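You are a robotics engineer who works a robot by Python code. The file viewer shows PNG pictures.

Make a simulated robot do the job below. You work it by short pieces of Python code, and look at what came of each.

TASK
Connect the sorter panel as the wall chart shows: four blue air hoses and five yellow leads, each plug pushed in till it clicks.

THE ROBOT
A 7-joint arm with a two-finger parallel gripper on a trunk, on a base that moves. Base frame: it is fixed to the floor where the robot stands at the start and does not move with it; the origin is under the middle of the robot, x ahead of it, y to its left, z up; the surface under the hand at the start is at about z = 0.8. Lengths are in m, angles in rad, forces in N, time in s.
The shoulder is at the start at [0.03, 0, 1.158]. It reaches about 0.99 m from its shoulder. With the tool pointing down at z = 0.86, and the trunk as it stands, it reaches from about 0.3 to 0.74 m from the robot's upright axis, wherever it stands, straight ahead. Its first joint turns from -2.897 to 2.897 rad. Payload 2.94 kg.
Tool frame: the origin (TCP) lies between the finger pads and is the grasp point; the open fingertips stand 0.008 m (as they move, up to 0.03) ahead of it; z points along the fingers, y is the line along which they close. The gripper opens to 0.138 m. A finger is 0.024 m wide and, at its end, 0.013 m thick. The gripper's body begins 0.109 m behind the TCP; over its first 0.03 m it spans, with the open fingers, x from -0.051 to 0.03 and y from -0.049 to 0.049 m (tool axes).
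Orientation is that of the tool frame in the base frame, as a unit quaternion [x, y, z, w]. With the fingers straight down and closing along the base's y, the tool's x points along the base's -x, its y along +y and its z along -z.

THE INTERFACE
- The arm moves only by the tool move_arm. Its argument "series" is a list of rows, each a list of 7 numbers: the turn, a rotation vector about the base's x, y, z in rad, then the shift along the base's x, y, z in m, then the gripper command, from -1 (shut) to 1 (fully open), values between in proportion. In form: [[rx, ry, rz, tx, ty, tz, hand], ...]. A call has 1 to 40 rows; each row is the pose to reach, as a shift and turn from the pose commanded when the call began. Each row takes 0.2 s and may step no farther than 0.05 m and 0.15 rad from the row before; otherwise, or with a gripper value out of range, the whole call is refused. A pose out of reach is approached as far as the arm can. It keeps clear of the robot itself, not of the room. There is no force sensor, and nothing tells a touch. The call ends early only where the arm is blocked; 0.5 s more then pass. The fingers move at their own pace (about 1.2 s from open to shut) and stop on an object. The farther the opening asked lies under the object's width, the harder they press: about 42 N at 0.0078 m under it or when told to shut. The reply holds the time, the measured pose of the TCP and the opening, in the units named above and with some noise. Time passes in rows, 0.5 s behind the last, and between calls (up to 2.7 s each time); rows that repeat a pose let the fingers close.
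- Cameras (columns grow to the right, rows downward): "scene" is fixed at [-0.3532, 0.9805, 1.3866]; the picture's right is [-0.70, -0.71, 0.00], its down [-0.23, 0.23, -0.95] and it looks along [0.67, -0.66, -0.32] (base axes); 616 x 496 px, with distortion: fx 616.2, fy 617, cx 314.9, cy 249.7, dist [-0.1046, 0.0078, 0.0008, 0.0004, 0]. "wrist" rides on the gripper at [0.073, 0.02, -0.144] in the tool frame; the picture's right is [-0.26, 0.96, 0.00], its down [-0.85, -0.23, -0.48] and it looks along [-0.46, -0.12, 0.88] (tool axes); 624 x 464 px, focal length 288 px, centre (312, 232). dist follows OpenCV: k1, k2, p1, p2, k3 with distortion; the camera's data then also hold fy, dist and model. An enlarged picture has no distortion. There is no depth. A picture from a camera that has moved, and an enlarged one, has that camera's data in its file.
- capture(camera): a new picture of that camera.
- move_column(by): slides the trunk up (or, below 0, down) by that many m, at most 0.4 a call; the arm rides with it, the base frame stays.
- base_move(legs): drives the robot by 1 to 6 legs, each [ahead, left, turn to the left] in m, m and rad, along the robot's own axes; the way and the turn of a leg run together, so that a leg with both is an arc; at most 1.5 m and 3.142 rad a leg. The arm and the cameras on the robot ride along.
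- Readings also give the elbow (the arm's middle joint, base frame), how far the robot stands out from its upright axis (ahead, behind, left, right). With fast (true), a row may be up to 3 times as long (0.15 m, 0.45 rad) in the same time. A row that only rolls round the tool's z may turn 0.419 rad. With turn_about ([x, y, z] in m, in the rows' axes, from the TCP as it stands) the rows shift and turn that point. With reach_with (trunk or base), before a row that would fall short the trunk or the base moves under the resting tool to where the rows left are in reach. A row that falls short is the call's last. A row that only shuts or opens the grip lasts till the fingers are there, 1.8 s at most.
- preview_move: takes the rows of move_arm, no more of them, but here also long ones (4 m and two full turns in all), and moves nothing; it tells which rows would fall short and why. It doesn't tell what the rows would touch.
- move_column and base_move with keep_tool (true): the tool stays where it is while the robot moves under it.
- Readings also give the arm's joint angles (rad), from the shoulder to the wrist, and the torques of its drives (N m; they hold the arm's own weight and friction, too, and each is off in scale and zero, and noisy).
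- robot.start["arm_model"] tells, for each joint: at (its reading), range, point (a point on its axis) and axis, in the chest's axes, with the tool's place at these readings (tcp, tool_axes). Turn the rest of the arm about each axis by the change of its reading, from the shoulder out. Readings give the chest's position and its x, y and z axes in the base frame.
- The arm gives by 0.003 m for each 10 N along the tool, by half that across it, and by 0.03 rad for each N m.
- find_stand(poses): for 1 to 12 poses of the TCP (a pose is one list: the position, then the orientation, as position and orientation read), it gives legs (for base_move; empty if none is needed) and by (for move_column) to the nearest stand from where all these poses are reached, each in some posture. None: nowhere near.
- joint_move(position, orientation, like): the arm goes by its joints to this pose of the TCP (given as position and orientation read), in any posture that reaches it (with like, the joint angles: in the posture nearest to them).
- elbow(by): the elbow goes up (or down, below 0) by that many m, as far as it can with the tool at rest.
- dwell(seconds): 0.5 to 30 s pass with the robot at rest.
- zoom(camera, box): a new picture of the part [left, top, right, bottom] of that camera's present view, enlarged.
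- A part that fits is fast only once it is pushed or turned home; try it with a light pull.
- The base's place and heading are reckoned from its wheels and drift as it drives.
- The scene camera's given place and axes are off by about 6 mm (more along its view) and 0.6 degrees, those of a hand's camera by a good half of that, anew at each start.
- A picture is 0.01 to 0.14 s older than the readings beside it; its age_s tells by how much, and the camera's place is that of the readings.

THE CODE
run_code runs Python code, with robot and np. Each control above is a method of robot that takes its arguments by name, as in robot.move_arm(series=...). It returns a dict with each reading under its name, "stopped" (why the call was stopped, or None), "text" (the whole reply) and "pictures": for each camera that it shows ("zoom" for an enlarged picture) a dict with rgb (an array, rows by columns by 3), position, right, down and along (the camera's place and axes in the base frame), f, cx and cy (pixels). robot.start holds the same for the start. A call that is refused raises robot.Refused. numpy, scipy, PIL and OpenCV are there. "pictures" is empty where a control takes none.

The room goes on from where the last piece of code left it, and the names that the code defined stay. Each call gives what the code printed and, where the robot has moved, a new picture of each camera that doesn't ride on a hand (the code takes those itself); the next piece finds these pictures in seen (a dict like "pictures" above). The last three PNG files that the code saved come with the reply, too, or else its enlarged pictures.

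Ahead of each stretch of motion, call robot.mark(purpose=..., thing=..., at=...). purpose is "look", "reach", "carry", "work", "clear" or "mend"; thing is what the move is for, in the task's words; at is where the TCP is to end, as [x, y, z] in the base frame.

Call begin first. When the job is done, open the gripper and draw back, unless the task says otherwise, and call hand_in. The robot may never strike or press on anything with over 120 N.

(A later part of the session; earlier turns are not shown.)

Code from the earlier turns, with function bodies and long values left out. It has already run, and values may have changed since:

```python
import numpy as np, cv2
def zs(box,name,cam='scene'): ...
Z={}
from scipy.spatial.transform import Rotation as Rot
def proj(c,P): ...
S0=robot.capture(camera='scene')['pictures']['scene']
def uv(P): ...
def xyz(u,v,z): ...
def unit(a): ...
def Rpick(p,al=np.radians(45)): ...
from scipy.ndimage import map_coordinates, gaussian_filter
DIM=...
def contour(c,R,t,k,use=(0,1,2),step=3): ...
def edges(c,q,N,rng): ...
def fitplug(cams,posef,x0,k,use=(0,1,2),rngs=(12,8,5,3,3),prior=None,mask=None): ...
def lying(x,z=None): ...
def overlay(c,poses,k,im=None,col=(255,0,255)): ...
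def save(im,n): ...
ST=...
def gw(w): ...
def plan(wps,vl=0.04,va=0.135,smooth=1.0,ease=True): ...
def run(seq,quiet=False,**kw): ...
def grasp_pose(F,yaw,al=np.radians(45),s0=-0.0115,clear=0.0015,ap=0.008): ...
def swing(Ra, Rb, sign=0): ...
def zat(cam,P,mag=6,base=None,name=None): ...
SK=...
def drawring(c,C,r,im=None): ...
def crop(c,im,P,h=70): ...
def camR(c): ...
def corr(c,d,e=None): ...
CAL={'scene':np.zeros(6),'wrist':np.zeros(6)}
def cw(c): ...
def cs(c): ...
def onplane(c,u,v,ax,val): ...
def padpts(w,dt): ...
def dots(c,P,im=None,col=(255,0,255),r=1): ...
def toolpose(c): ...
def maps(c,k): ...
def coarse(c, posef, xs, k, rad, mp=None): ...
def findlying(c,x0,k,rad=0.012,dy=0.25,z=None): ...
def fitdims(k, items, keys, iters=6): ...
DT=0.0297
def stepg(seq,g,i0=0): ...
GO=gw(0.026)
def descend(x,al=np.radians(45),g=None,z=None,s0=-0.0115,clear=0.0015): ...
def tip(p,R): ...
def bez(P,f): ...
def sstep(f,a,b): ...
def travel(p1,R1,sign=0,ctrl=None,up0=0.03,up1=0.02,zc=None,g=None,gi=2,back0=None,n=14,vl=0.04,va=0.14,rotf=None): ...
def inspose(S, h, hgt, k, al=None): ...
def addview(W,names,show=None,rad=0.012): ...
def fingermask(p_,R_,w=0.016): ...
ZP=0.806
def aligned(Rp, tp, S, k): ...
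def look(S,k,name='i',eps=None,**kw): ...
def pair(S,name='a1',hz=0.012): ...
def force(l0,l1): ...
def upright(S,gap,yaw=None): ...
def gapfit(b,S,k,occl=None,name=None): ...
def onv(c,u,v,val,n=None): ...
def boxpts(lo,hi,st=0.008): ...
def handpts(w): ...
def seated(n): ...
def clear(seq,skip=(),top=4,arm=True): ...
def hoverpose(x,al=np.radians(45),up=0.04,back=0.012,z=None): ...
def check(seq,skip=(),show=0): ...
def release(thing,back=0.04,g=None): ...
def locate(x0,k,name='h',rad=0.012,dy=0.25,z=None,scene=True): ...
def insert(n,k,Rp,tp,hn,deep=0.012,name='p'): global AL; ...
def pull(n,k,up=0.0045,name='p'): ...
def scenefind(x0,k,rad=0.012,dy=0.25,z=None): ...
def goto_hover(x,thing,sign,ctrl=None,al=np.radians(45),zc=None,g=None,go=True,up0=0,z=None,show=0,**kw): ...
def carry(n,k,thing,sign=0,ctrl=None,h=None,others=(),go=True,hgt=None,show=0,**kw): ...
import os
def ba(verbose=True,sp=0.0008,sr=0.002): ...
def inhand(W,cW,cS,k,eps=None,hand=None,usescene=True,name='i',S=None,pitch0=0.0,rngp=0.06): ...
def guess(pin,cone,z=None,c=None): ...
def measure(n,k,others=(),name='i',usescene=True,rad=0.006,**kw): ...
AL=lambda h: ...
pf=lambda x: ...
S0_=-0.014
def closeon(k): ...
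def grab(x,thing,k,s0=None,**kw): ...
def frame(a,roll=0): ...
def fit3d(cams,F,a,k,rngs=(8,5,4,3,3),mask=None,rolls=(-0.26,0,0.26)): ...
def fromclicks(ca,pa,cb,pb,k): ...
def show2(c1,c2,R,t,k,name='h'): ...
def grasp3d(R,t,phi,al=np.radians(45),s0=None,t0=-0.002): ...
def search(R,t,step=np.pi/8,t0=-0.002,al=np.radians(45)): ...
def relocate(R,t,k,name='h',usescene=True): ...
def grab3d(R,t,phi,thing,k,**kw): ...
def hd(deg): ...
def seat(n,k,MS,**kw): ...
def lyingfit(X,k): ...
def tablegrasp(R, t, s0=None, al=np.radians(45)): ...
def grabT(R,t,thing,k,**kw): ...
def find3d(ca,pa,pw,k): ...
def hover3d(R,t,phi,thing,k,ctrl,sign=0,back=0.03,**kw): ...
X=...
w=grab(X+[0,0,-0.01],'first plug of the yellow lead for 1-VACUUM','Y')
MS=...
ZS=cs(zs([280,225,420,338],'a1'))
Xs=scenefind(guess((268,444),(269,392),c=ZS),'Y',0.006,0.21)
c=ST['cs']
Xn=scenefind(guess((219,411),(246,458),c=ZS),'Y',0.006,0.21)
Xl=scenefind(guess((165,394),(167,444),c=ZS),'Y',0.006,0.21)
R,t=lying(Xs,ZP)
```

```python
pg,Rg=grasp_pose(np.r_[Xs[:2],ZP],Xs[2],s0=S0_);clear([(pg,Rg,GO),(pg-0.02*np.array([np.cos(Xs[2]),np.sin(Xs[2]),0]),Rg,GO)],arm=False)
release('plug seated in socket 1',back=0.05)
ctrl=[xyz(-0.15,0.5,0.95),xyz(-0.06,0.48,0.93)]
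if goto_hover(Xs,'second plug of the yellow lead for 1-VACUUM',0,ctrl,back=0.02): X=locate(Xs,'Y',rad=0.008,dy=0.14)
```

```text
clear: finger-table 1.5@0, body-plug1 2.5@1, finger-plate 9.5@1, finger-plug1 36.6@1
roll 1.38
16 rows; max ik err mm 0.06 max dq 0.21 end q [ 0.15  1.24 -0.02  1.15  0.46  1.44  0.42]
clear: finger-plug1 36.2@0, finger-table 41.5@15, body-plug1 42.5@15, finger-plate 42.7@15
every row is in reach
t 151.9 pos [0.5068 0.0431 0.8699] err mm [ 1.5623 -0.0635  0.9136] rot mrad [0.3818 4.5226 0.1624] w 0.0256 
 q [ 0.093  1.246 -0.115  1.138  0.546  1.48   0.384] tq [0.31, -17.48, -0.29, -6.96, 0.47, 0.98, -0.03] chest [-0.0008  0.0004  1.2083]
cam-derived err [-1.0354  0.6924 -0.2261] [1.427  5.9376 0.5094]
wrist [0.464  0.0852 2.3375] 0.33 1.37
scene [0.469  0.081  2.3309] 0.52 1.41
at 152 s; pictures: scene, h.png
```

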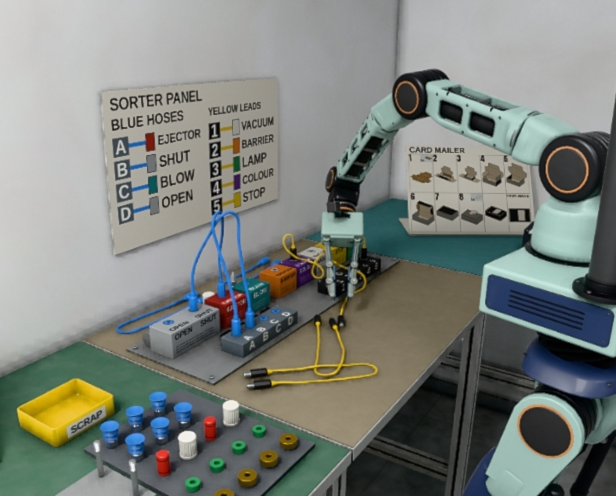

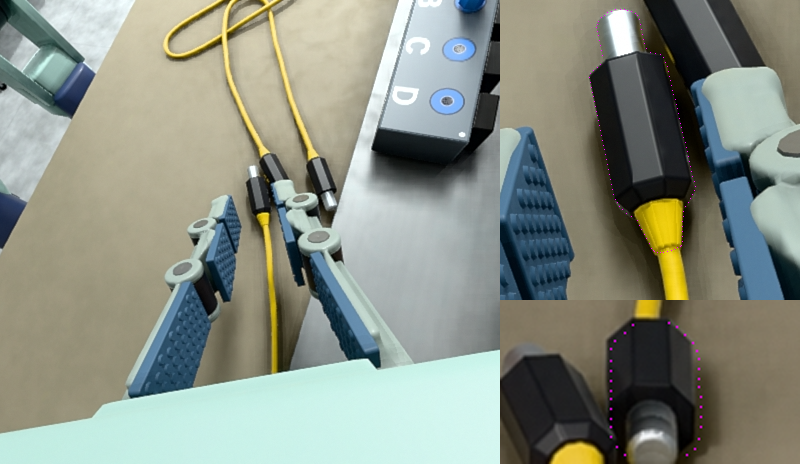

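```python
W=ST['W'];c1=cw(zat('wrist',np.r_[X[:2],ZP],4,W));oc=fingermask(*toolpose(W),0.026)
def maskfit(c,x0,k,oc,rad=0.008):
    pf=lambda x:lying(x,ZP);best=None
    d=np.array([np.cos(x0[2]),np.sin(x0[2]),0]);n=np.array([-d[1],d[0],0])
    for a in np.arange(-rad,rad,0.001):
        for b in np.arange(-0.003,0.0031,0.001):
            for y in(-0.06,0,0.06):
                x=x0+a*d+b*n+[0,0,y];R,t=pf(x);M,N,I=contour(c,R,t,k,step=6);q=proj(c,M@R.T+t);e,w=edges(c,q,N,4)
                sc=(w*oc(c,M@R.T+t)*np.exp(-0.08*((e-q)**2).sum(1))).sum()
                if best is None or sc>best[0]: best=(sc,x)
    R,t=pf(best[1]);return fitplug([c],pf,best[1],k,rngs=(4,3),mask=lambda c,M,q:oc(c,M@R.T+t))[0]
Xn=maskfit(c1,Xn,'Y',oc);print(Xn)
R,t=lying(X,ZP);R2,t2=lying(Xn,ZP);print([(R.T@(t2+s*R2[:,0]-t))[:2] for s in(0.013,0,-0.03)])
save(overlay(c1,[lying(X,ZP),lying(Xn,ZP)],'Y'),'a1')
```

```text
[ 0.4861  0.0908 -0.5962]
[array([-0.024 , -0.0225]), array([-0.0113, -0.0198]), array([ 0.0181, -0.0136])]
at 152 s; pictures: a1.png
```

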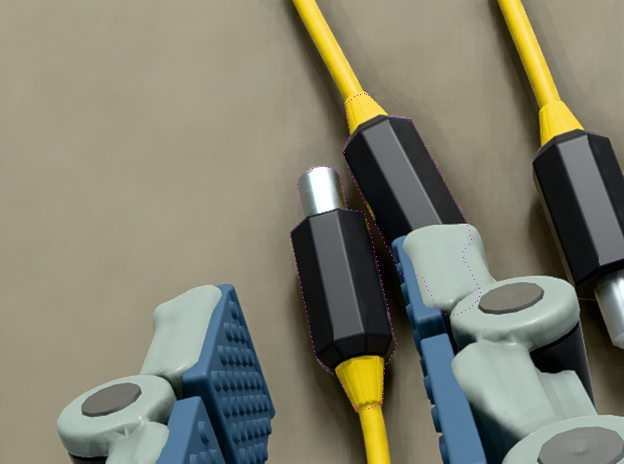

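```python
pd=np.array([np.cos(X[2]),np.sin(X[2]),0]);pn=np.array([-pd[1],pd[0],0])
pg,Rg=grasp_pose(np.r_[X[:2],ZP],X[2],s0=S0_);pp=pg-0.0195*pd+[0,0,0.0005];pe=pp+0.023*pn
g13=gw(0.0135)
seq=stepg(plan([(pp+[0,0,0.015],Rg,0),(pp,Rg,0)],vl=0.013,smooth=0.4),g13);clear(seq[-2:]+[(pe,Rg,GO)],arm=False)
robot.mark(purpose='work',thing="draw the yellow plug away from its neighbour to make room for the finger",at=[float(v) for v in pe])
run(seq+[(pp+f*0.023*pn,Rg,g13) for f in(0.1,0.35,0.65,0.9,1)]+[(pe,Rg,gw(0.03))],quiet=True)
X=locate(X+np.r_[0.014*pn[:2],-0.15],'Y',rad=0.012,dy=0.35)
```

```text
clear: finger-table 2.0@1, body-plug1 3.9@1, finger-plate 16.2@1, finger-plug1 42.6@1
cam-derived err [ 1.0897  0.145  -0.1494] [-3.2191 -0.5263  2.6192]
wrist [0.4532 0.0783 2.3703] 0.93 1.25
scene [0.4674 0.0654 2.3229] 0.66 1.33
at 155 s; pictures: scene, h.png
```

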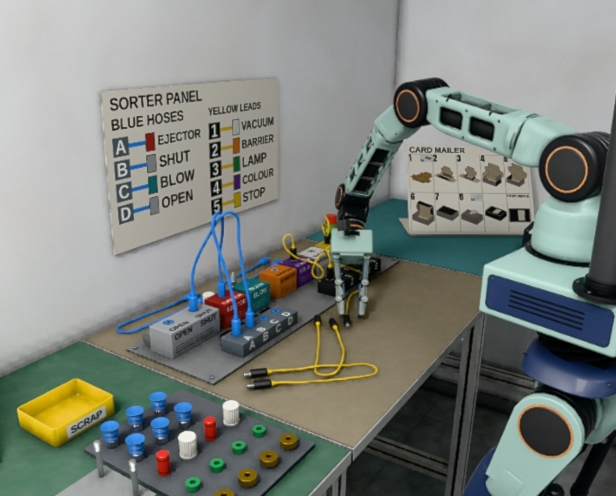

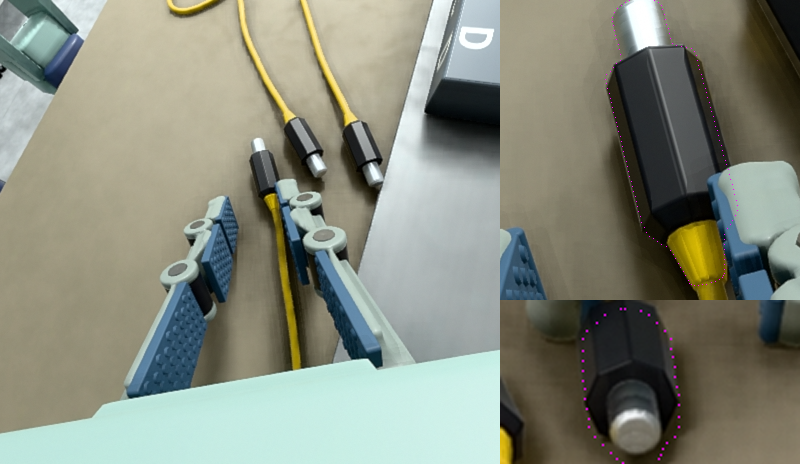

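```python
Rq,tq=lyingfit(X,'Y')
p_,R_=toolpose(ST['W']);print('cone in tool',R_.T@(tq-0.035*Rq[:,0]-p_),'F in tool',R_.T@(tq-p_))
R2,t2=lying(Xn,ZP);print([(frame(Rq[:,0]).T@(t2+s*R2[:,0]-tq))[:2] for s in(0.013,0,-0.03)])
```

```text
roll -0.15 -> -0.13 res 0.29
  roll 0.00 -> -0.11 res 0.37
  roll 0.15 -> 0.18 res 0.48
F [-0.0302  0.4601  0.8081] axis [ 0.8412 -0.54    0.0277] roll -0.12719383820445396
cone in tool [-0.0018  0.0115  0.0295] F in tool [0.0236 0.0102 0.0535]
[array([-0.0262, -0.0338]), array([-0.0134, -0.0316]), array([ 0.0161, -0.0265])]
at 155 s; pictures: h.png
```

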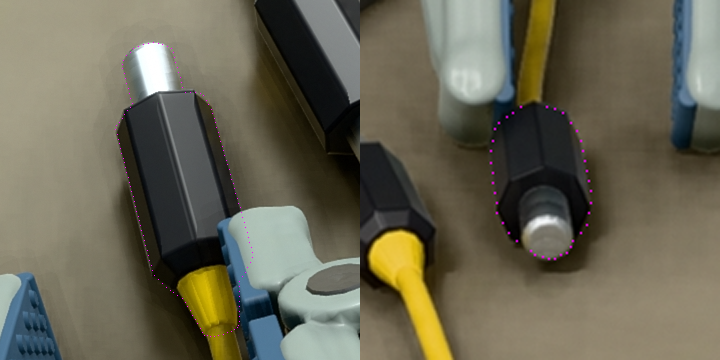

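```python
pg,Rg,ST['hand'],t0=tablegrasp(Rq,tq);print(t0)
a=unit(np.r_[Rq[:2,0],0]);pg2=pg-0.003*Rg[:,1];g=ST['g']
d=(pg2-ST['p'])@a;pm_=pg2-d*a+[0,0,0.001]
seq=[(pm_,Rg,g),(pm_+0.15*d*a,Rg,g),(pm_+0.55*d*a,Rg,g),(pg2-0.1*d*a,Rg,g),(pg2,Rg,g)];clear(seq,arm=False)
robot.mark(purpose='reach',thing='second plug of the yellow lead for 1-VACUUM',at=[float(v) for v in pg2])
run(seq,quiet=True);w=closeon('Y');save(ST['gimg'],'g')
```

```text
-0.001
clear: finger-table 2.0@3, body-plug1 9.6@0, finger-plate 22.1@0, body-black 40.8@3
grip width 0.0172 cam-derived err [ 0.2162  0.3705 -0.7232]
at 157 s; pictures: scene, g.png
```

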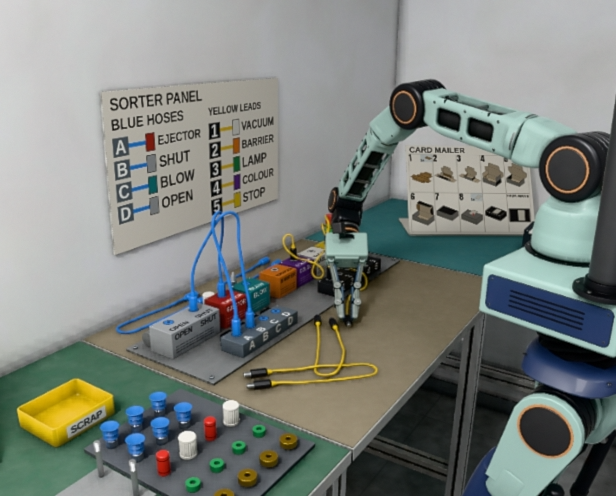

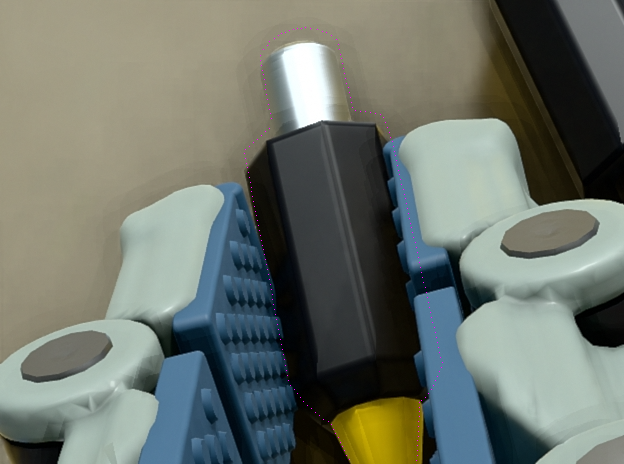

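```python
Rh,th=ST['hand'];ST['hand']=(Rh@Rot.from_euler('x',0.37).as_matrix(),th-0.0015*Rh[:,0])
MS=carry('VACUUM','Y','second plug of the yellow lead to the VACUUM socket',0,ctrl=[xyz(-0.05,0.49,0.98),xyz(-0.09,0.68,1.07),xyz(-0.26,0.72,0.99)],others=['LAMP','BARRIER'],show=4)
zat('scene',SK['VACUUM']+[0,0,0.03],5,S0,'a1');
```

```text
roll -1.33
18 rows; max ik err mm 0.04 max dq 0.20 end q [ 0.75  1.1   0.68  1.65  0.41 -0.11 -1.24]
[[ 0.0897  1.2579 -0.0966  1.2174  0.5316  1.4135  0.3144  0.0039]
 [ 0.1163  0.9008 -0.0617  1.4315  0.5402  1.2597  0.1025  0.0059]
 [ 0.1752  0.7954 -0.0155  1.361   0.5449  1.0535 -0.193   0.006 ]
 [ 0.3301  0.8314  0.1282  1.4233  0.6002  0.6003 -0.7105  0.0212]
 [ 0.736   1.0678  0.6524  1.6424  0.4341 -0.0761 -1.2284  0.0198]]
clear: finger-table 18.1@0, finger-rearY 26.7@17, body-plug1 27.4@0, finger-plate 43.1@0
every row is in reach
t 160.8 pos [ 0.7198 -0.0954  0.9159] err mm [0.2757 1.6293 1.0135] rot mrad [-2.2605 -1.6637 -2.8759] w 0.0162 
 q [ 0.771  1.112  0.705  1.653  0.538 -0.131 -1.395] tq [0.08, -15.52, 5.43, -7.26, -0.06, -0.22, 0.11] chest [-0.0002  0.0001  1.209 ]
cam-derived err [2.0508 0.7102 0.1511] [-3.7343 -1.9551 -1.8486]
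VACUUM [-0.0532  1.0208] 0.0095 0.03 0.28 True
LAMP [0.0407 0.9245] 0.0095 0.04 0.91 True
BARRIER [-0.1488  0.9949] 0.0095 0.03 0.93 True
eps [ 0.0893 -0.7883 -0.0293  0.0628  0.0981 -0.3789]
in-hand change: wrist only [ 3.8112 -1.3634  0.0038  0.047   5.7377]  both [ 3.6064 -0.943   1.0698 53.1713  1.8294]
tip-socket (u,v,z) mm [1.4961 1.4866 4.5795] tilt (u,v) mrad [-25.0295  49.7906]
at 161 s; pictures: scene, w.png, i.png, a1.png
```

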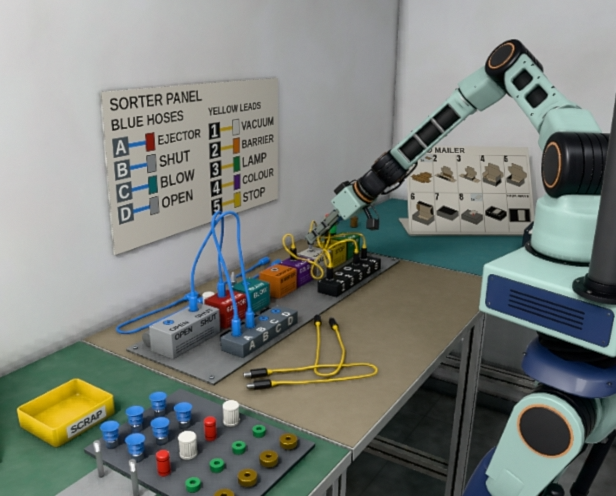

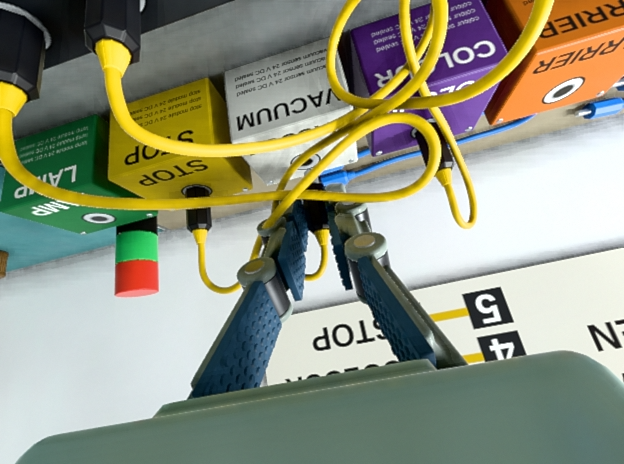

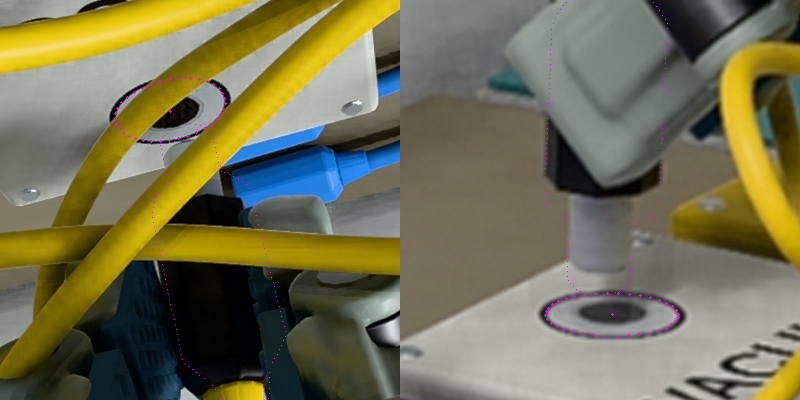

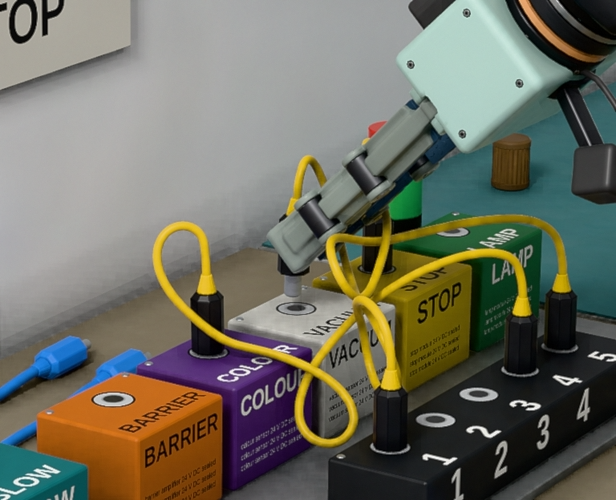

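```python
def inhand2(W,cW,cS,k,eps,hand,S,name='i',occol='Y'):
    p_,R_=toolpose(W);e=np.zeros(6) if eps is None else eps
    c1=corr(cW,CAL['wrist'],e);c2=cs(cS)
    Re=Rot.from_rotvec(e[3:]).as_matrix();cp=W['position']+camR(W)@CAL['wrist'][:3]
    p_=cp+e[:3]+Re@(p_-cp);R_=Re@R_
    Rh,th=hand;piv=np.array([-0.018,0,0])
    def hf(x):
        R=Rh@Rot.from_rotvec([0,x[3],x[4]]).as_matrix();return R,th+Rh@(x[:3]+piv)-R@piv
    def pf(x):
        R,t=hf(x);return R_@R,p_+R_@t
    oc=fingermask(p_,R_);ym={}
    for c,r in((c1,11),(c2,5)):
        im=c['rgb'].astype(int)
        m=((np.minimum(im[...,0],im[...,1])-im[...,2])>45) if occol=='Y' else np.zeros(im.shape[:2],bool)
        ym[id(c)]=cv2.dilate(m.astype(np.uint8),np.ones((r,r),np.uint8))
    cur=[np.zeros(5)]
    def mask(c,M,q):
        R,t=pf(cur[0]);y=map_coordinates(ym[id(c)],[q[:,1],q[:,0]],order=0,mode='nearest')
        return oc(c,M@R.T+t)*np.where((M[:,0]<-0.0305)&(k=='Y'),1,1-y)
    def score(x,c,rg,st):
        cur[0]=x;R,t=pf(x);M,N,I=contour(c,R,t,k,step=st);q=proj(c,M@R.T+t);ee,w=edges(c,q,N,rg)
        return (w*mask(c,M,q)*np.exp(-2.0*((ee-q)**2).sum(1)/rg**2)).sum()
    L=[(score(np.array([a,0,b,p,0]),c2,2,2)*np.exp(-0.01*(p/0.04)**2),np.array([a,0,b,p,0])) for a in np.arange(-0.003,0.0031,0.0005) for b in np.arange(-0.002,0.0031,0.0005) for p in(-0.08,-0.04,0,0.04,0.08)]
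    L.sort(key=lambda a:-a[0]);y0=max(L[:8],key=lambda a:a[0]+0.5*score(a[1],c1,4,5))[1];cur[0]=y0
    x,er=fitplug([c1,c2,c2,c2],pf,y0,k,rngs=(3,3,2),prior=lambda x:(x-y0)/np.array([0.0005,0.0003,0.0003,0.004,0.005]),mask=mask)
    R,t=pf(x);T=t+DIM[k]['pl']*R[:,0];print('in-hand change',y0*1e3,x*1e3)
    i1=overlay(c1,[(R,t)],k);i2=cv2.resize(crop(c2,c2['rgb'],t,67),None,fx=3,fy=3,interpolation=cv2.INTER_CUBIC)[:400,:400].copy()
    u0,v0=np.round(proj(c2,t));c3=dict(c2);c3.update(f=c2['f']*3,cx=(c2['cx']-u0+67)*3+1,cy=(c2['cy']-v0+67)*3+1,rgb=i2);i2=overlay(c3,[(R,t)],k)
    print('tip-socket (u,v,z) mm',uv(T-S)*1e3,'tilt (u,v) mrad',uv(R[:,0])[:2]*1e3)
    save(np.concatenate([crop(c1,drawring(c1,S,0.0096,i1),t,200),drawring(c3,S,0.0096,i2)],1),name)
    return R,t,hf(x)
W,cW,cS,e=ST['last'];H0=(Rh,th-0.0015*Rh[:,0])
MS=inhand2(W,cW,cS,'Y',e,H0,SK['VACUUM'])
```

```text
in-hand change [ 0.5  0.  -1.   0.   0. ] [  0.5931  -0.0394  -0.9558 -11.0484 -16.5369]
tip-socket (u,v,z) mm [1.439  1.2445 7.5553] tilt (u,v) mrad [ 12.5578 -10.0607]
at 161 s; pictures: i.png
```

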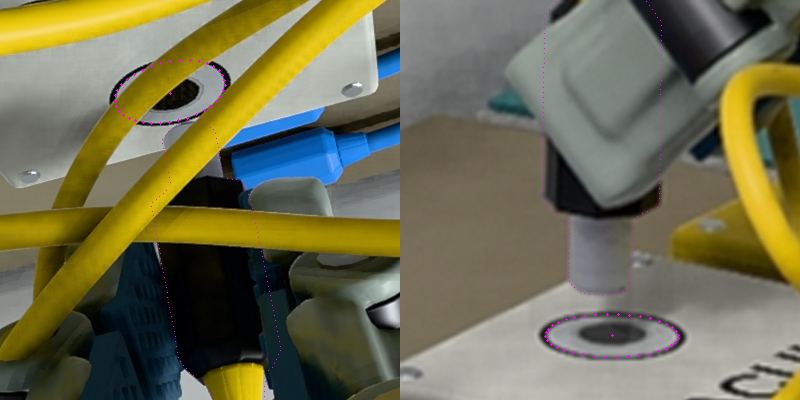

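```python
seat('VACUUM','Y',MS)
```

```text
cam-derived err [ 0.0461  0.4972 11.7464] [ -2.0602 -15.5307  -0.6125]
push force [ 0.0379  6.5479 11.566 ] tool above seat mm -0.3 w 0.0162
cam-derived err [ 0.8026  2.1449 -5.8586] [-2.0514  6.4409  0.1663]
pull force [ 0.3394  3.2024 -6.0661] tool above seat mm -1.4
at 164 s; pictures: scene, p.png
```

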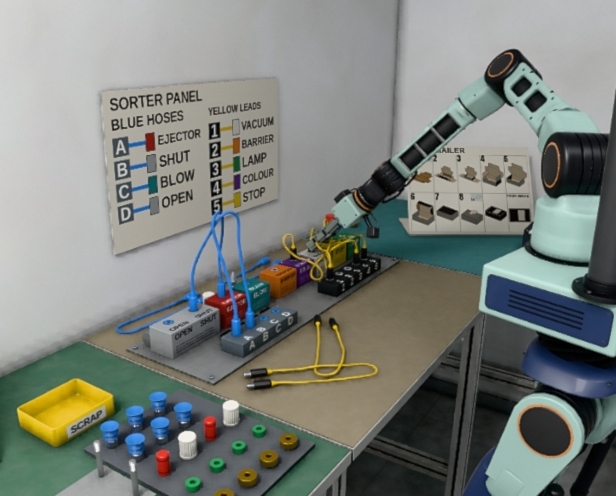

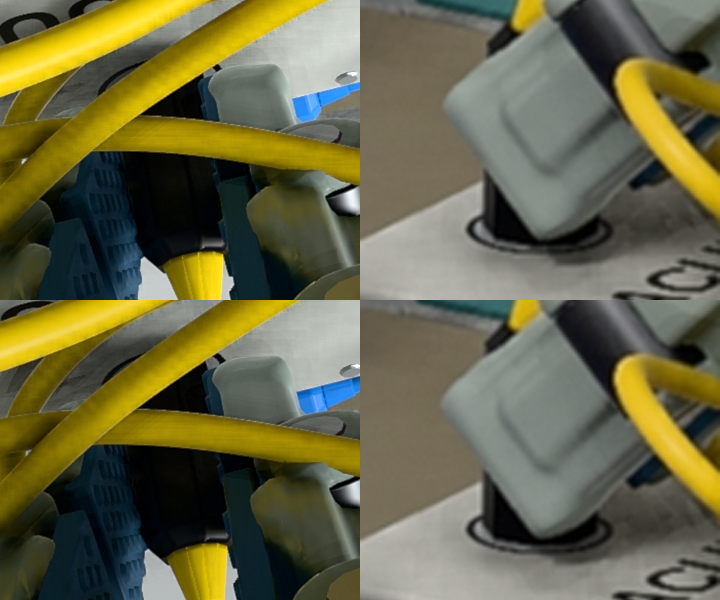

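```python
seated('VACUUM');release('plug seated in the VACUUM socket',back=0.06)
zs([285,335,388,418],'a1');zs([270,200,400,305],'a2');
```

```text
at 165 s; pictures: scene, a1.png, a2.png
```

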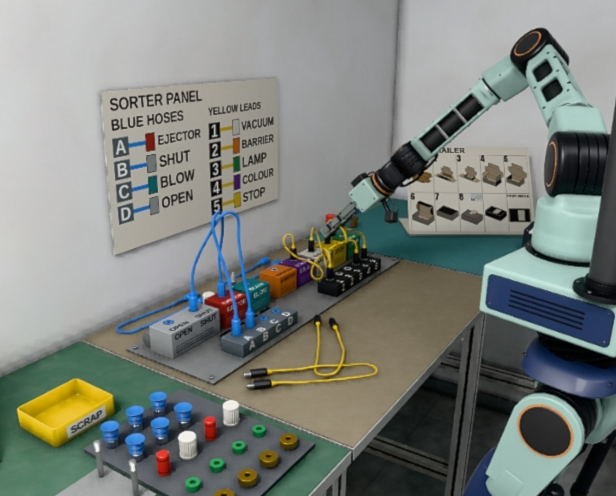

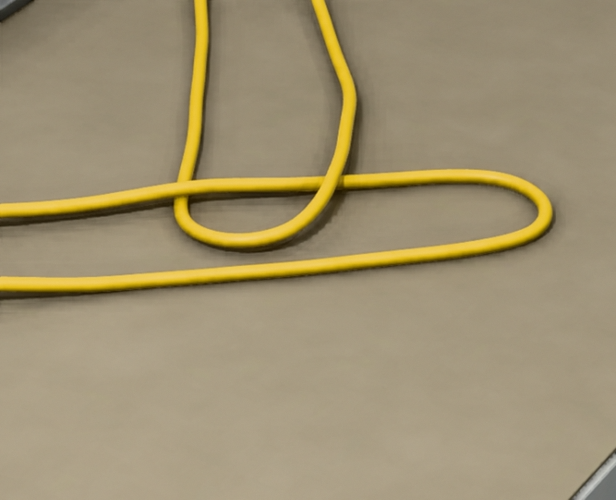

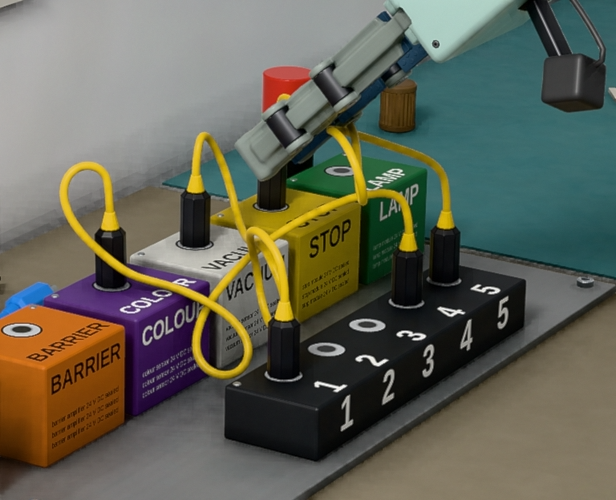

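```python
XH=scenefind(Xn,'Y',0.006,0.14);XH=Xn.copy()
ctrl=[xyz(-0.24,0.56,1.04),xyz(-0.08,0.47,1.03),xyz(-0.02,0.47,0.92)]
for sg in(1,-1): goto_hover(XH,'',sg,ctrl,go=False,show=6)
```

```text
scene [ 0.4877  0.0906 -0.5941] [-0.0248  0.4954] 0.52 1.13
roll 3.75
30 rows; max ik err mm 0.02 max dq 0.17 end q [ 0.39  1.71  1.18  2.24  0.74 -1.99  2.45]
[[ 0.942   1.0207  0.819   1.8662  0.5477 -0.2016 -1.3849  0.0035]
 [ 1.1556  0.9115  1.1514  2.2257  0.8608 -0.5562 -0.8185  0.0121]
 [ 1.1025  1.0623  1.3812  2.4671  0.9186 -1.0951  0.0499  0.0141]
 [ 0.7727  1.3325  1.3535  2.5139  0.8794 -1.6282  1.0128  0.0131]
 [ 0.5308  1.6783  1.2804  2.3764  0.7227 -1.9871  1.8286  0.0083]]
clear: finger-table 41.5@29, finger-plugVACUUM 49.8@0, finger-manifold 55.8@29, finger-plug4 58.8@0
every row is in reach
roll -2.53
21 rows; max ik err mm 0.31 max dq 0.45 end q [-1.26  1.01 -0.56  2.24  1.38 -0.32 -2.98]
[[ 0.9299  0.9935  0.7997  1.8804  0.4957 -0.1971 -1.4396  0.0033]
 [ 0.7195  0.4837  0.6893  2.3638  0.4793 -0.4162 -1.7337  0.0141]
 [ 0.0986  0.5179  0.522   2.5142  0.9471 -0.8119 -2.4387  0.0146]
 [-0.802   0.8296 -0.1146  2.2898  1.2807 -0.6885 -2.982   0.3089]]
clear: finger-table 41.5@20, finger-plugVACUUM 54.4@0, finger-manifold 55.8@20, finger-plate 59.8@20
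every row is in reach
at 165 s; pictures: scene, 474_zoom.png
```

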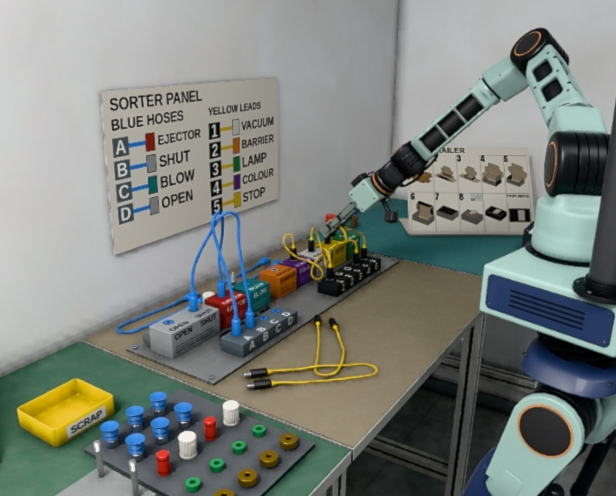

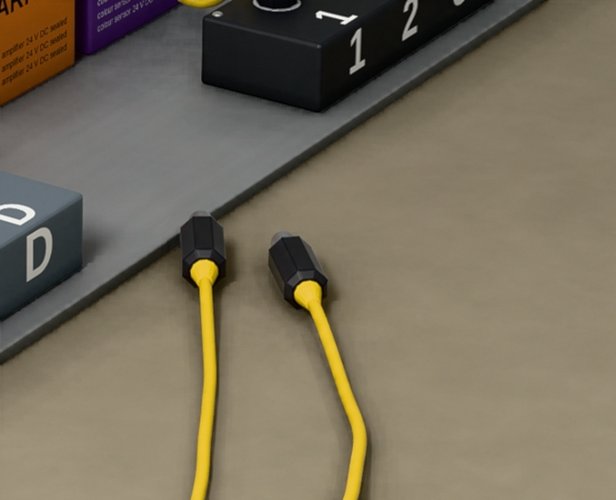

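```python
if goto_hover(XH,'first plug of the yellow lead for 3-LAMP',-1,ctrl): X=locate(XH,'Y',rad=0.006,dy=0.14)
```

```text
roll -2.53
21 rows; max ik err mm 0.31 max dq 0.45 end q [-1.26  1.01 -0.56  2.24  1.38 -0.32 -2.98]
clear: finger-table 41.5@20, finger-plugVACUUM 54.4@0, finger-manifold 55.8@20, finger-plate 59.8@20
every row is in reach
t 170.4 pos [0.4506 0.1165 0.8692] err mm [1.361  0.7348 0.2136] rot mrad [ 1.8075  1.6948 -0.5556] w 0.0256 
 q [-1.206  0.988 -0.522  2.232  1.388 -0.36  -3.018] tq [0.48, -11.39, -4.8, -1.04, 0.09, -1.08, -0.11] chest [-0.0008 -0.0007  1.2064]
cam-derived err [ 2.0231  1.3537 -1.9889] [-0.0003  0.6844  1.6757]
wrist [ 0.4858  0.0938 -0.5907] 0.32 1.68
scene [ 0.4877  0.0905 -0.5949] 0.31 1.14
at 170 s; pictures: scene, h.png
```

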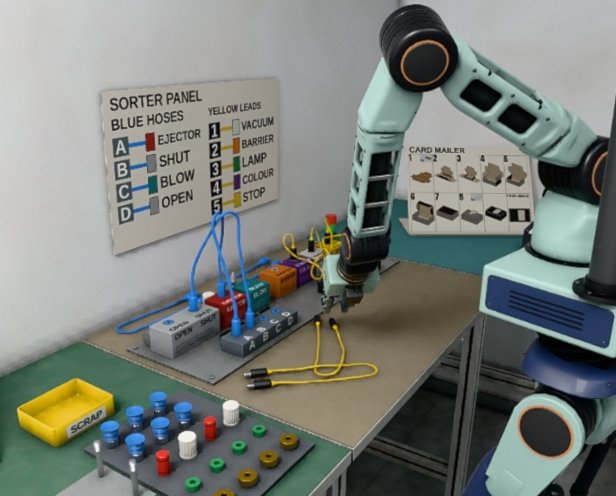

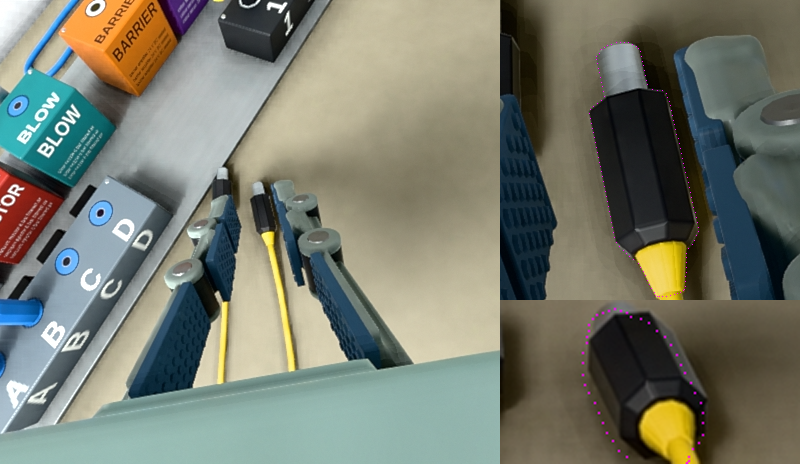

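```python
X=np.array([0.4857,0.0917,-0.592])
w=grab(X,'first plug of the yellow lead for 3-LAMP','Y')
if 0.0145<w<0.0178:
    R1=ST['R']@Rot.from_euler('z',0.7).as_matrix();T1=np.array([0.41,0.19,1.21]);p1=T1-DT*R1[:,2]
    seq=travel(p1,R1,0,ctrl=[np.array([0.44,0.13,0.97]),np.array([0.39,0.23,1.08])],up1=0,vl=0.03)
    if check(seq,show=5):
        robot.mark(purpose='carry',thing='lift the yellow lead out of the other lead on its way to socket 3',at=[float(v) for v in p1]);run(seq)
```

```text
clear: finger-table 1.5@2, finger-plate 32.3@2, finger-manifold 45.8@2
grip width 0.0154 cam-derived err [ 0.7337  0.3146 -1.0853]
17 rows; max ik err mm 1.15 max dq 0.32 end q [-2.06  1.28 -2.02  2.05  0.72  1.12 -1.91]
[[-1.2687  1.1218 -0.5898  2.189   1.2533 -0.2746 -2.8017  0.008 ]
 [-1.8955  1.3091 -1.2879  2.3003  1.1766  0.4437 -2.4288  0.0241]
 [-2.0958  1.3555 -1.6986  2.218   0.895   0.8575 -2.069   0.0078]
 [-2.0713  1.2923 -2.0022  2.0581  0.7309  1.1068 -1.9179  0.0029]]
clear: finger-table 15.1@0, finger-plate 43.2@0, finger-manifold 52.2@0, body-table 93.4@0
would fall short: row 11, 12, 13, 14, 15, 16, 17 (row 11: the arm would meet the robot's body; short by 0.014 m and 0.017 rad; another posture of the arm reaches the last pose; with reach_with the robot looks for a place from which the rows are in reach)
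at 173 s; pictures: scene, 487_zoom.png
```

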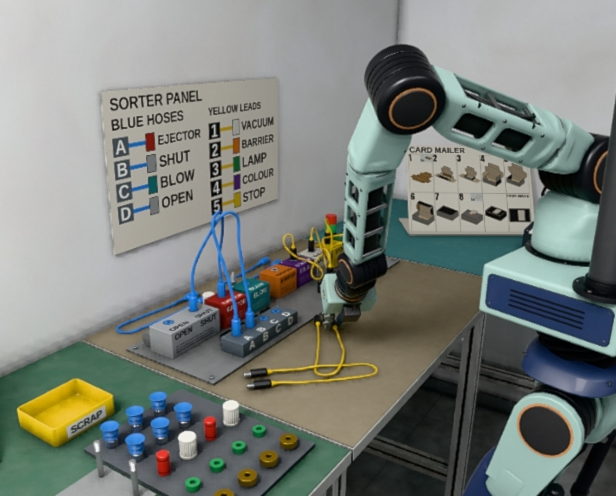

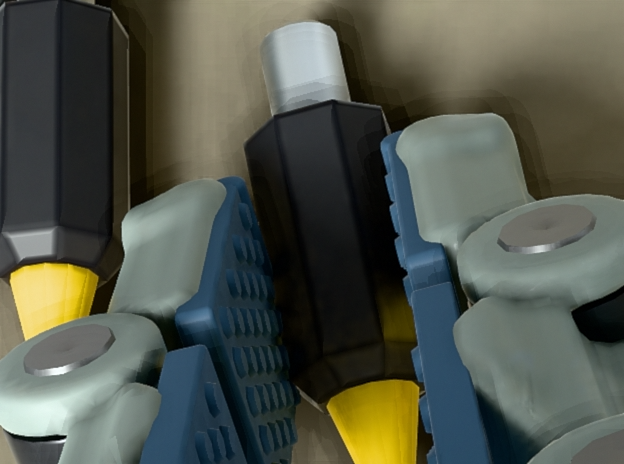

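```python
C=[]
for yaw,al,tw in [(0.2,40,1.2),(0.4,35,1.5),(0.0,25,1.0)]:
    R1=Rpick([np.cos(yaw),np.sin(yaw)],np.radians(al))@Rot.from_euler('z',tw).as_matrix();T1=np.array([0.44,0.20,1.2]);p1=T1-DT*R1[:,2]
    seq=travel(p1,R1,0,ctrl=[np.array([0.47,0.12,0.97]),np.array([0.42,0.21,1.08])],up1=0,vl=0.03)
    C.append((check(seq,show=6),seq))
save(ST['gimg'][::2,::2].copy(),'g')
```

```text
16 rows; max ik err mm 0.17 max dq 0.26 end q [-2.25  0.77 -2.11  2.3   1.03  0.73 -2.52]
[[-1.2603  1.116  -0.5842  2.1916  1.2357 -0.2815 -2.7916  0.0027]
 [-1.6184  0.6471 -1.0152  2.4252  1.3825 -0.0924 -2.982   0.1716]
 [-2.2107  0.7992 -1.9319  2.3758  1.0723  0.5813 -2.5655  0.0101]]
clear: finger-table 15.5@0, finger-plate 43.1@0, finger-manifold 52.0@0, body-table 94.0@0
would fall short: row 10, 11, 12, 13, 14, 15, 16 (row 10: the arm would meet the robot's body; short by 0.024 m and 0.052 rad; another posture of the arm reaches the last pose; with reach_with the robot looks for a place from which the rows are in reach)
16 rows; max ik err mm 0.13 max dq 0.24 end q [-2.19  0.64 -2.12  2.24  1.    0.84 -2.45]
[[-1.2588  1.1148 -0.5834  2.1919  1.2336 -0.2817 -2.7903  0.0024]
 [-1.5758  0.6009 -1.0202  2.4228  1.3054 -0.046  -2.9228  0.1324]
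 [-2.1687  0.6733 -1.9557  2.3362  1.0353  0.6549 -2.5201  0.0104]]
clear: finger-table 15.5@0, finger-plate 43.1@0, finger-manifold 52.0@0, body-table 94.1@0
would fall short: row 10, 11, 12, 13, 14, 15, 16 (row 10: the arm would meet the robot's body; short by 0.018 m and 0.052 rad; another posture of the arm reaches the last pose; with reach_with the robot looks for a place from which the rows are in reach)
16 rows; max ik err mm 0.10 max dq 0.18 end q [-1.97  0.79 -1.95  2.02  0.81  1.08 -2.34]
[[-1.2629  1.1168 -0.5877  2.1906  1.2416 -0.2762 -2.7975  0.0048]
 [-1.7688  0.9512 -1.3099  2.3289  1.1329  0.3563 -2.6841  0.0242]
 [-1.9931  0.8567 -1.8507  2.1414  0.8551  0.914  -2.4004  0.007 ]]
clear: finger-table 15.6@0, finger-plate 43.1@0, finger-manifold 52.0@0, body-table 94.3@0
would fall short: row 12 (row 12: the arm would meet the robot's body; short by 0.006 m and 0.017 rad; another posture of the arm reaches the last pose; with reach_with the robot looks for a place from which the rows are in reach)
at 173 s; pictures: scene, g.png
```

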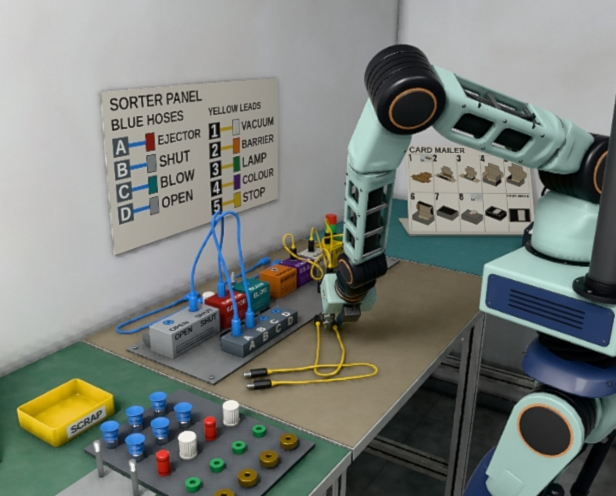

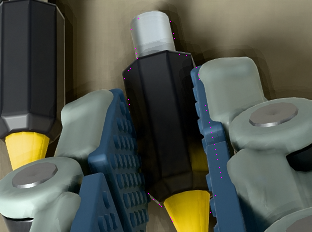

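```python
C=[]
for yaw,al,tw,T1 in [(-0.3,8,1.0,[0.45,0.18,1.2]),(-0.2,12,1.4,[0.47,0.15,1.2]),(-0.3,0,0.6,[0.45,0.18,1.2])]:
    R1=Rpick([np.cos(yaw),np.sin(yaw)],np.radians(al))@Rot.from_euler('z',tw).as_matrix();T1=np.array(T1);p1=T1-DT*R1[:,2]
    sw=swing(ST['R'],R1,0)
    seq=travel(p1,R1,0,ctrl=[np.array([0.48,0.11,0.97]),np.array([0.44,0.19,1.08])],up1=0,vl=0.03,rotf=lambda f:sw(1-(1-f)**1.8))
    C.append((check(seq,show=6),seq))
save(np.zeros((8,8,3),np.uint8),'g')
```

```text
16 rows; max ik err mm 0.08 max dq 0.20 end q [-1.58  0.72 -1.7   1.72  0.7   1.41 -2.02]
[[-1.2589  1.1144 -0.5879  2.1896  1.2409 -0.2721 -2.7969  0.0047]
 [-1.557   0.8965 -1.3176  2.1814  0.9919  0.6226 -2.472   0.0164]
 [-1.604   0.7636 -1.6467  1.8543  0.7486  1.2551 -2.0833  0.0067]]
clear: finger-table 15.4@0, finger-plate 42.8@0, finger-manifold 51.8@0, body-table 94.7@0
every row is in reach
16 rows; max ik err mm 0.10 max dq 0.22 end q [-1.56  0.74 -1.76  1.77  0.75  1.34 -1.83]
[[-1.2583  1.1147 -0.5864  2.1897  1.2409 -0.2745 -2.7937  0.0041]
 [-1.5817  0.9054 -1.3203  2.2194  1.0594  0.5667 -2.3508  0.0205]
 [-1.616   0.7933 -1.709   1.9092  0.8042  1.2002 -1.8758  0.0071]]
clear: finger-table 15.2@0, finger-plate 42.8@0, finger-manifold 51.9@0, body-table 94.4@0
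every row is in reach
16 rows; max ik err mm 0.07 max dq 0.20 end q [-1.41  0.63 -1.5   1.6   0.63  1.5  -2.37]
[[-1.2594  1.1144 -0.5894  2.1895  1.2397 -0.2694 -2.8008  0.0054]
 [-1.4733  0.8463 -1.2689  2.1245  0.8969  0.6814 -2.663   0.0132]
 [-1.4384  0.6724 -1.4733  1.7465  0.6709  1.3438 -2.4182  0.0071]]
clear: finger-table 15.4@0, finger-plate 42.8@0, finger-manifold 51.8@0, body-table 94.9@0
every row is in reach
at 173 s; pictures: scene, g.png
```

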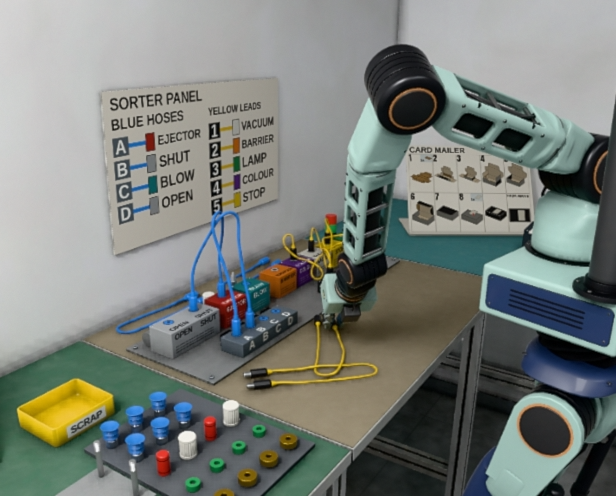

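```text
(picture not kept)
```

```python
seq=C[0][1]
robot.mark(purpose='carry',thing='lift the yellow lead out of the other lead on its way to socket 3',at=[float(v) for v in seq[-1][0]]);run(seq)
zs([200,130,440,420],'a1');
```

```text
t 176.3 pos [0.4466 0.1814 1.2298] err mm [0.5488 0.1785 0.389 ] rot mrad [-4.534  -2.8715  0.7181] w 0.0159 
 q [-1.595  0.637 -1.635  1.716  0.607  1.353 -1.953] tq [-0.23, -7.64, -6.47, -9.35, -0.11, -0.23, 0.11] chest [ 0.0003 -0.0005  1.2085]
at 176 s; pictures: scene, a1.png
```

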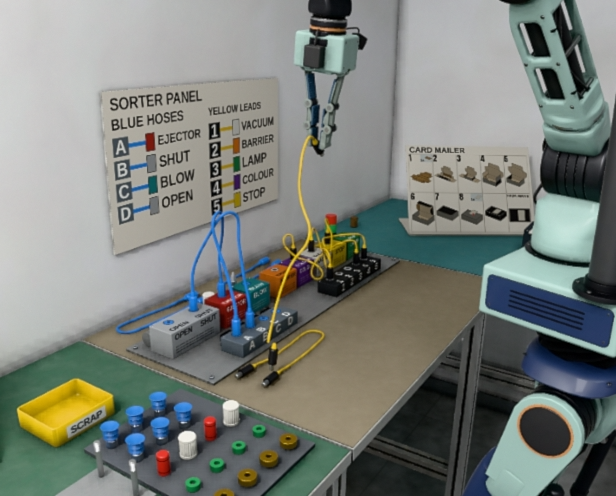

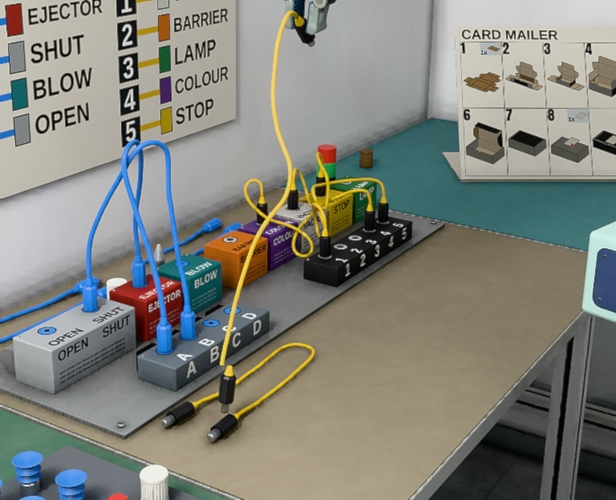

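```python
ZS=cs(zs([228,320,331,403],'a1'));W=robot.capture(camera='wrist')['pictures']['wrist'];save(W['rgb'],'w')
```

```text
at 179 s; pictures: a1.png, w.png
```

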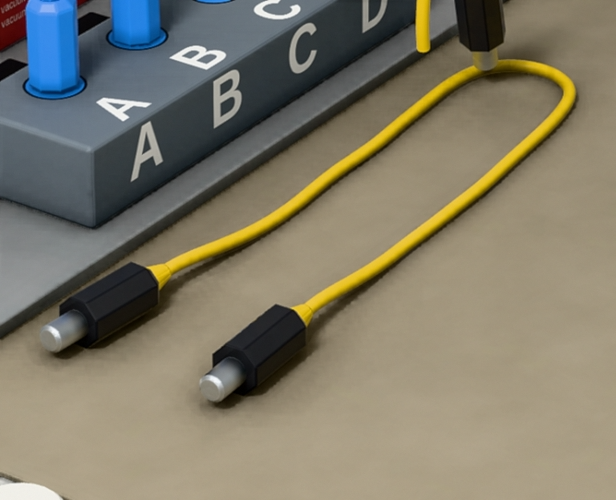

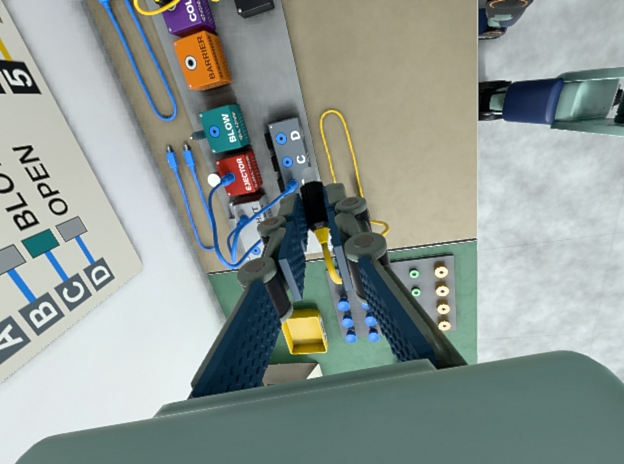

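```python
WR=W;Z['r3']=cw(zs([140,130,244,207],'a1','wrist'));Z['r4']=cw(zs([90,0,260,126],'a2','wrist'));os.remove('a1.png');os.remove('a2.png')
MS=carry('3','Y','first plug of the yellow lead to socket 3',+1,ctrl=[xyz(-0.08,0.40,1.24),xyz(-0.13,0.36,1.12),xyz(-0.26,0.52,0.96),xyz(-0.262,0.58,0.92)],others=['2'],up0=0,show=5)
```

```text
roll 1.64
20 rows; max ik err mm 0.05 max dq 0.26 end q [-0.18  1.06 -0.69  1.98  2.26  0.99 -2.37]
[[-1.6312  0.6211 -1.6896  1.7647  0.6046  1.3311 -1.9541  0.0072]
 [-1.686   0.5467 -2.0112  2.1685  0.7191  1.0263 -2.0471  0.0065]
 [-0.8262  0.4607 -1.2749  2.2665  1.2698  0.6812 -2.3481  0.0395]
 [-0.3148  0.8964 -0.8501  2.0598  1.9966  0.8928 -2.438   0.0081]]
clear: finger-plug4 14.1@19, finger-black 28.1@19, finger-plug1 53.6@19, finger-plug5 53.7@19
every row is in reach
t 189.5 pos [ 0.6122 -0.1243  0.8916] err mm [ 0.4411 -0.9394  0.4119] rot mrad [-1.4019  0.2966 -0.193 ] w 0.0159 
 q [-0.129  1.026 -0.63   1.977  2.248  0.941 -2.407] tq [0.64, -13.88, -4.72, -5.43, 0.68, 0.78, 0.12] chest [ 0.0002 -0.0006  1.2088]
cam-derived err [-0.6217  0.3907  0.1545] [-3.2836  2.5927 -0.0768]
3 [ 0.218  -0.5163] 0.0097 0.04 0.90 True
2 [ 0.1333 -0.4397] 0.0097 0.04 0.90 True
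eps [ 0.1334  0.3919 -0.1729  0.5466  0.1692  0.1497]
in-hand change: wrist only [ 0.8394  0.2777  0.0035 -0.194   7.496 ]  both [-0.0922 -0.0042  1.6184 -6.2398  9.7007]
tip-socket (u,v,z) mm [-0.5783 -1.3331  7.9901] tilt (u,v) mrad [-11.7235  -9.5594]
at 190 s; pictures: scene, w.png, i.png
```

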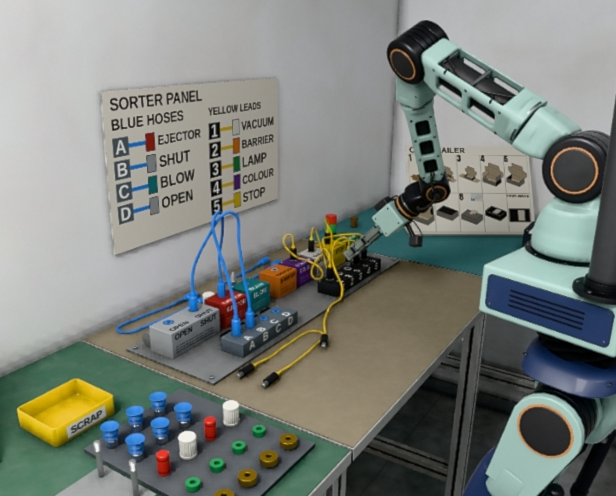

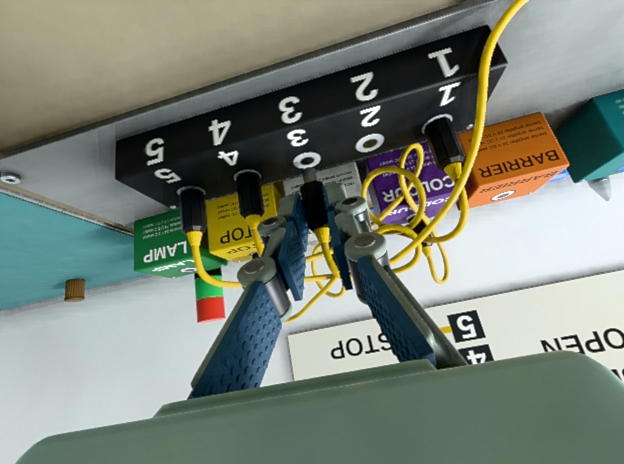

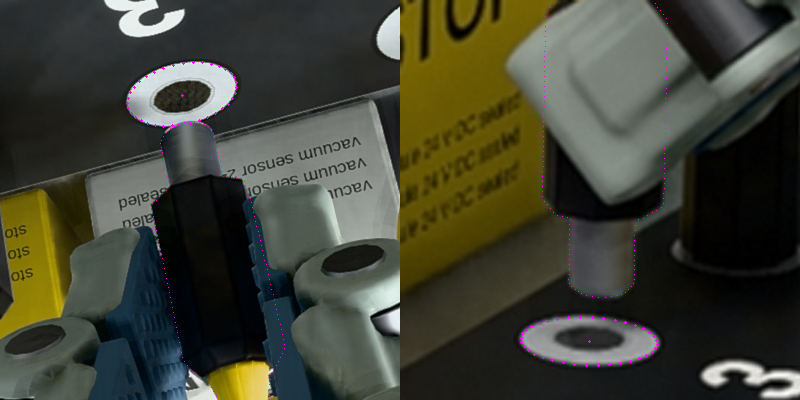

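```python
seat('3','Y',MS)
ZS=cs(zs([230,230,420,395],'a1'))
```

```text
cam-derived err [-0.3446  0.2802 11.9961] [  1.6293 -26.8817   3.4187]
push force [-0.9789 -0.0027 15.7404] tool above seat mm -0.0 w 0.0156
cam-derived err [-0.34    0.668  -4.5727] [-4.6031  0.6107 -1.1047]
pull force [-2.6303  4.2181 -7.5544] tool above seat mm -0.1
at 193 s; pictures: scene, p.png, a1.png
```

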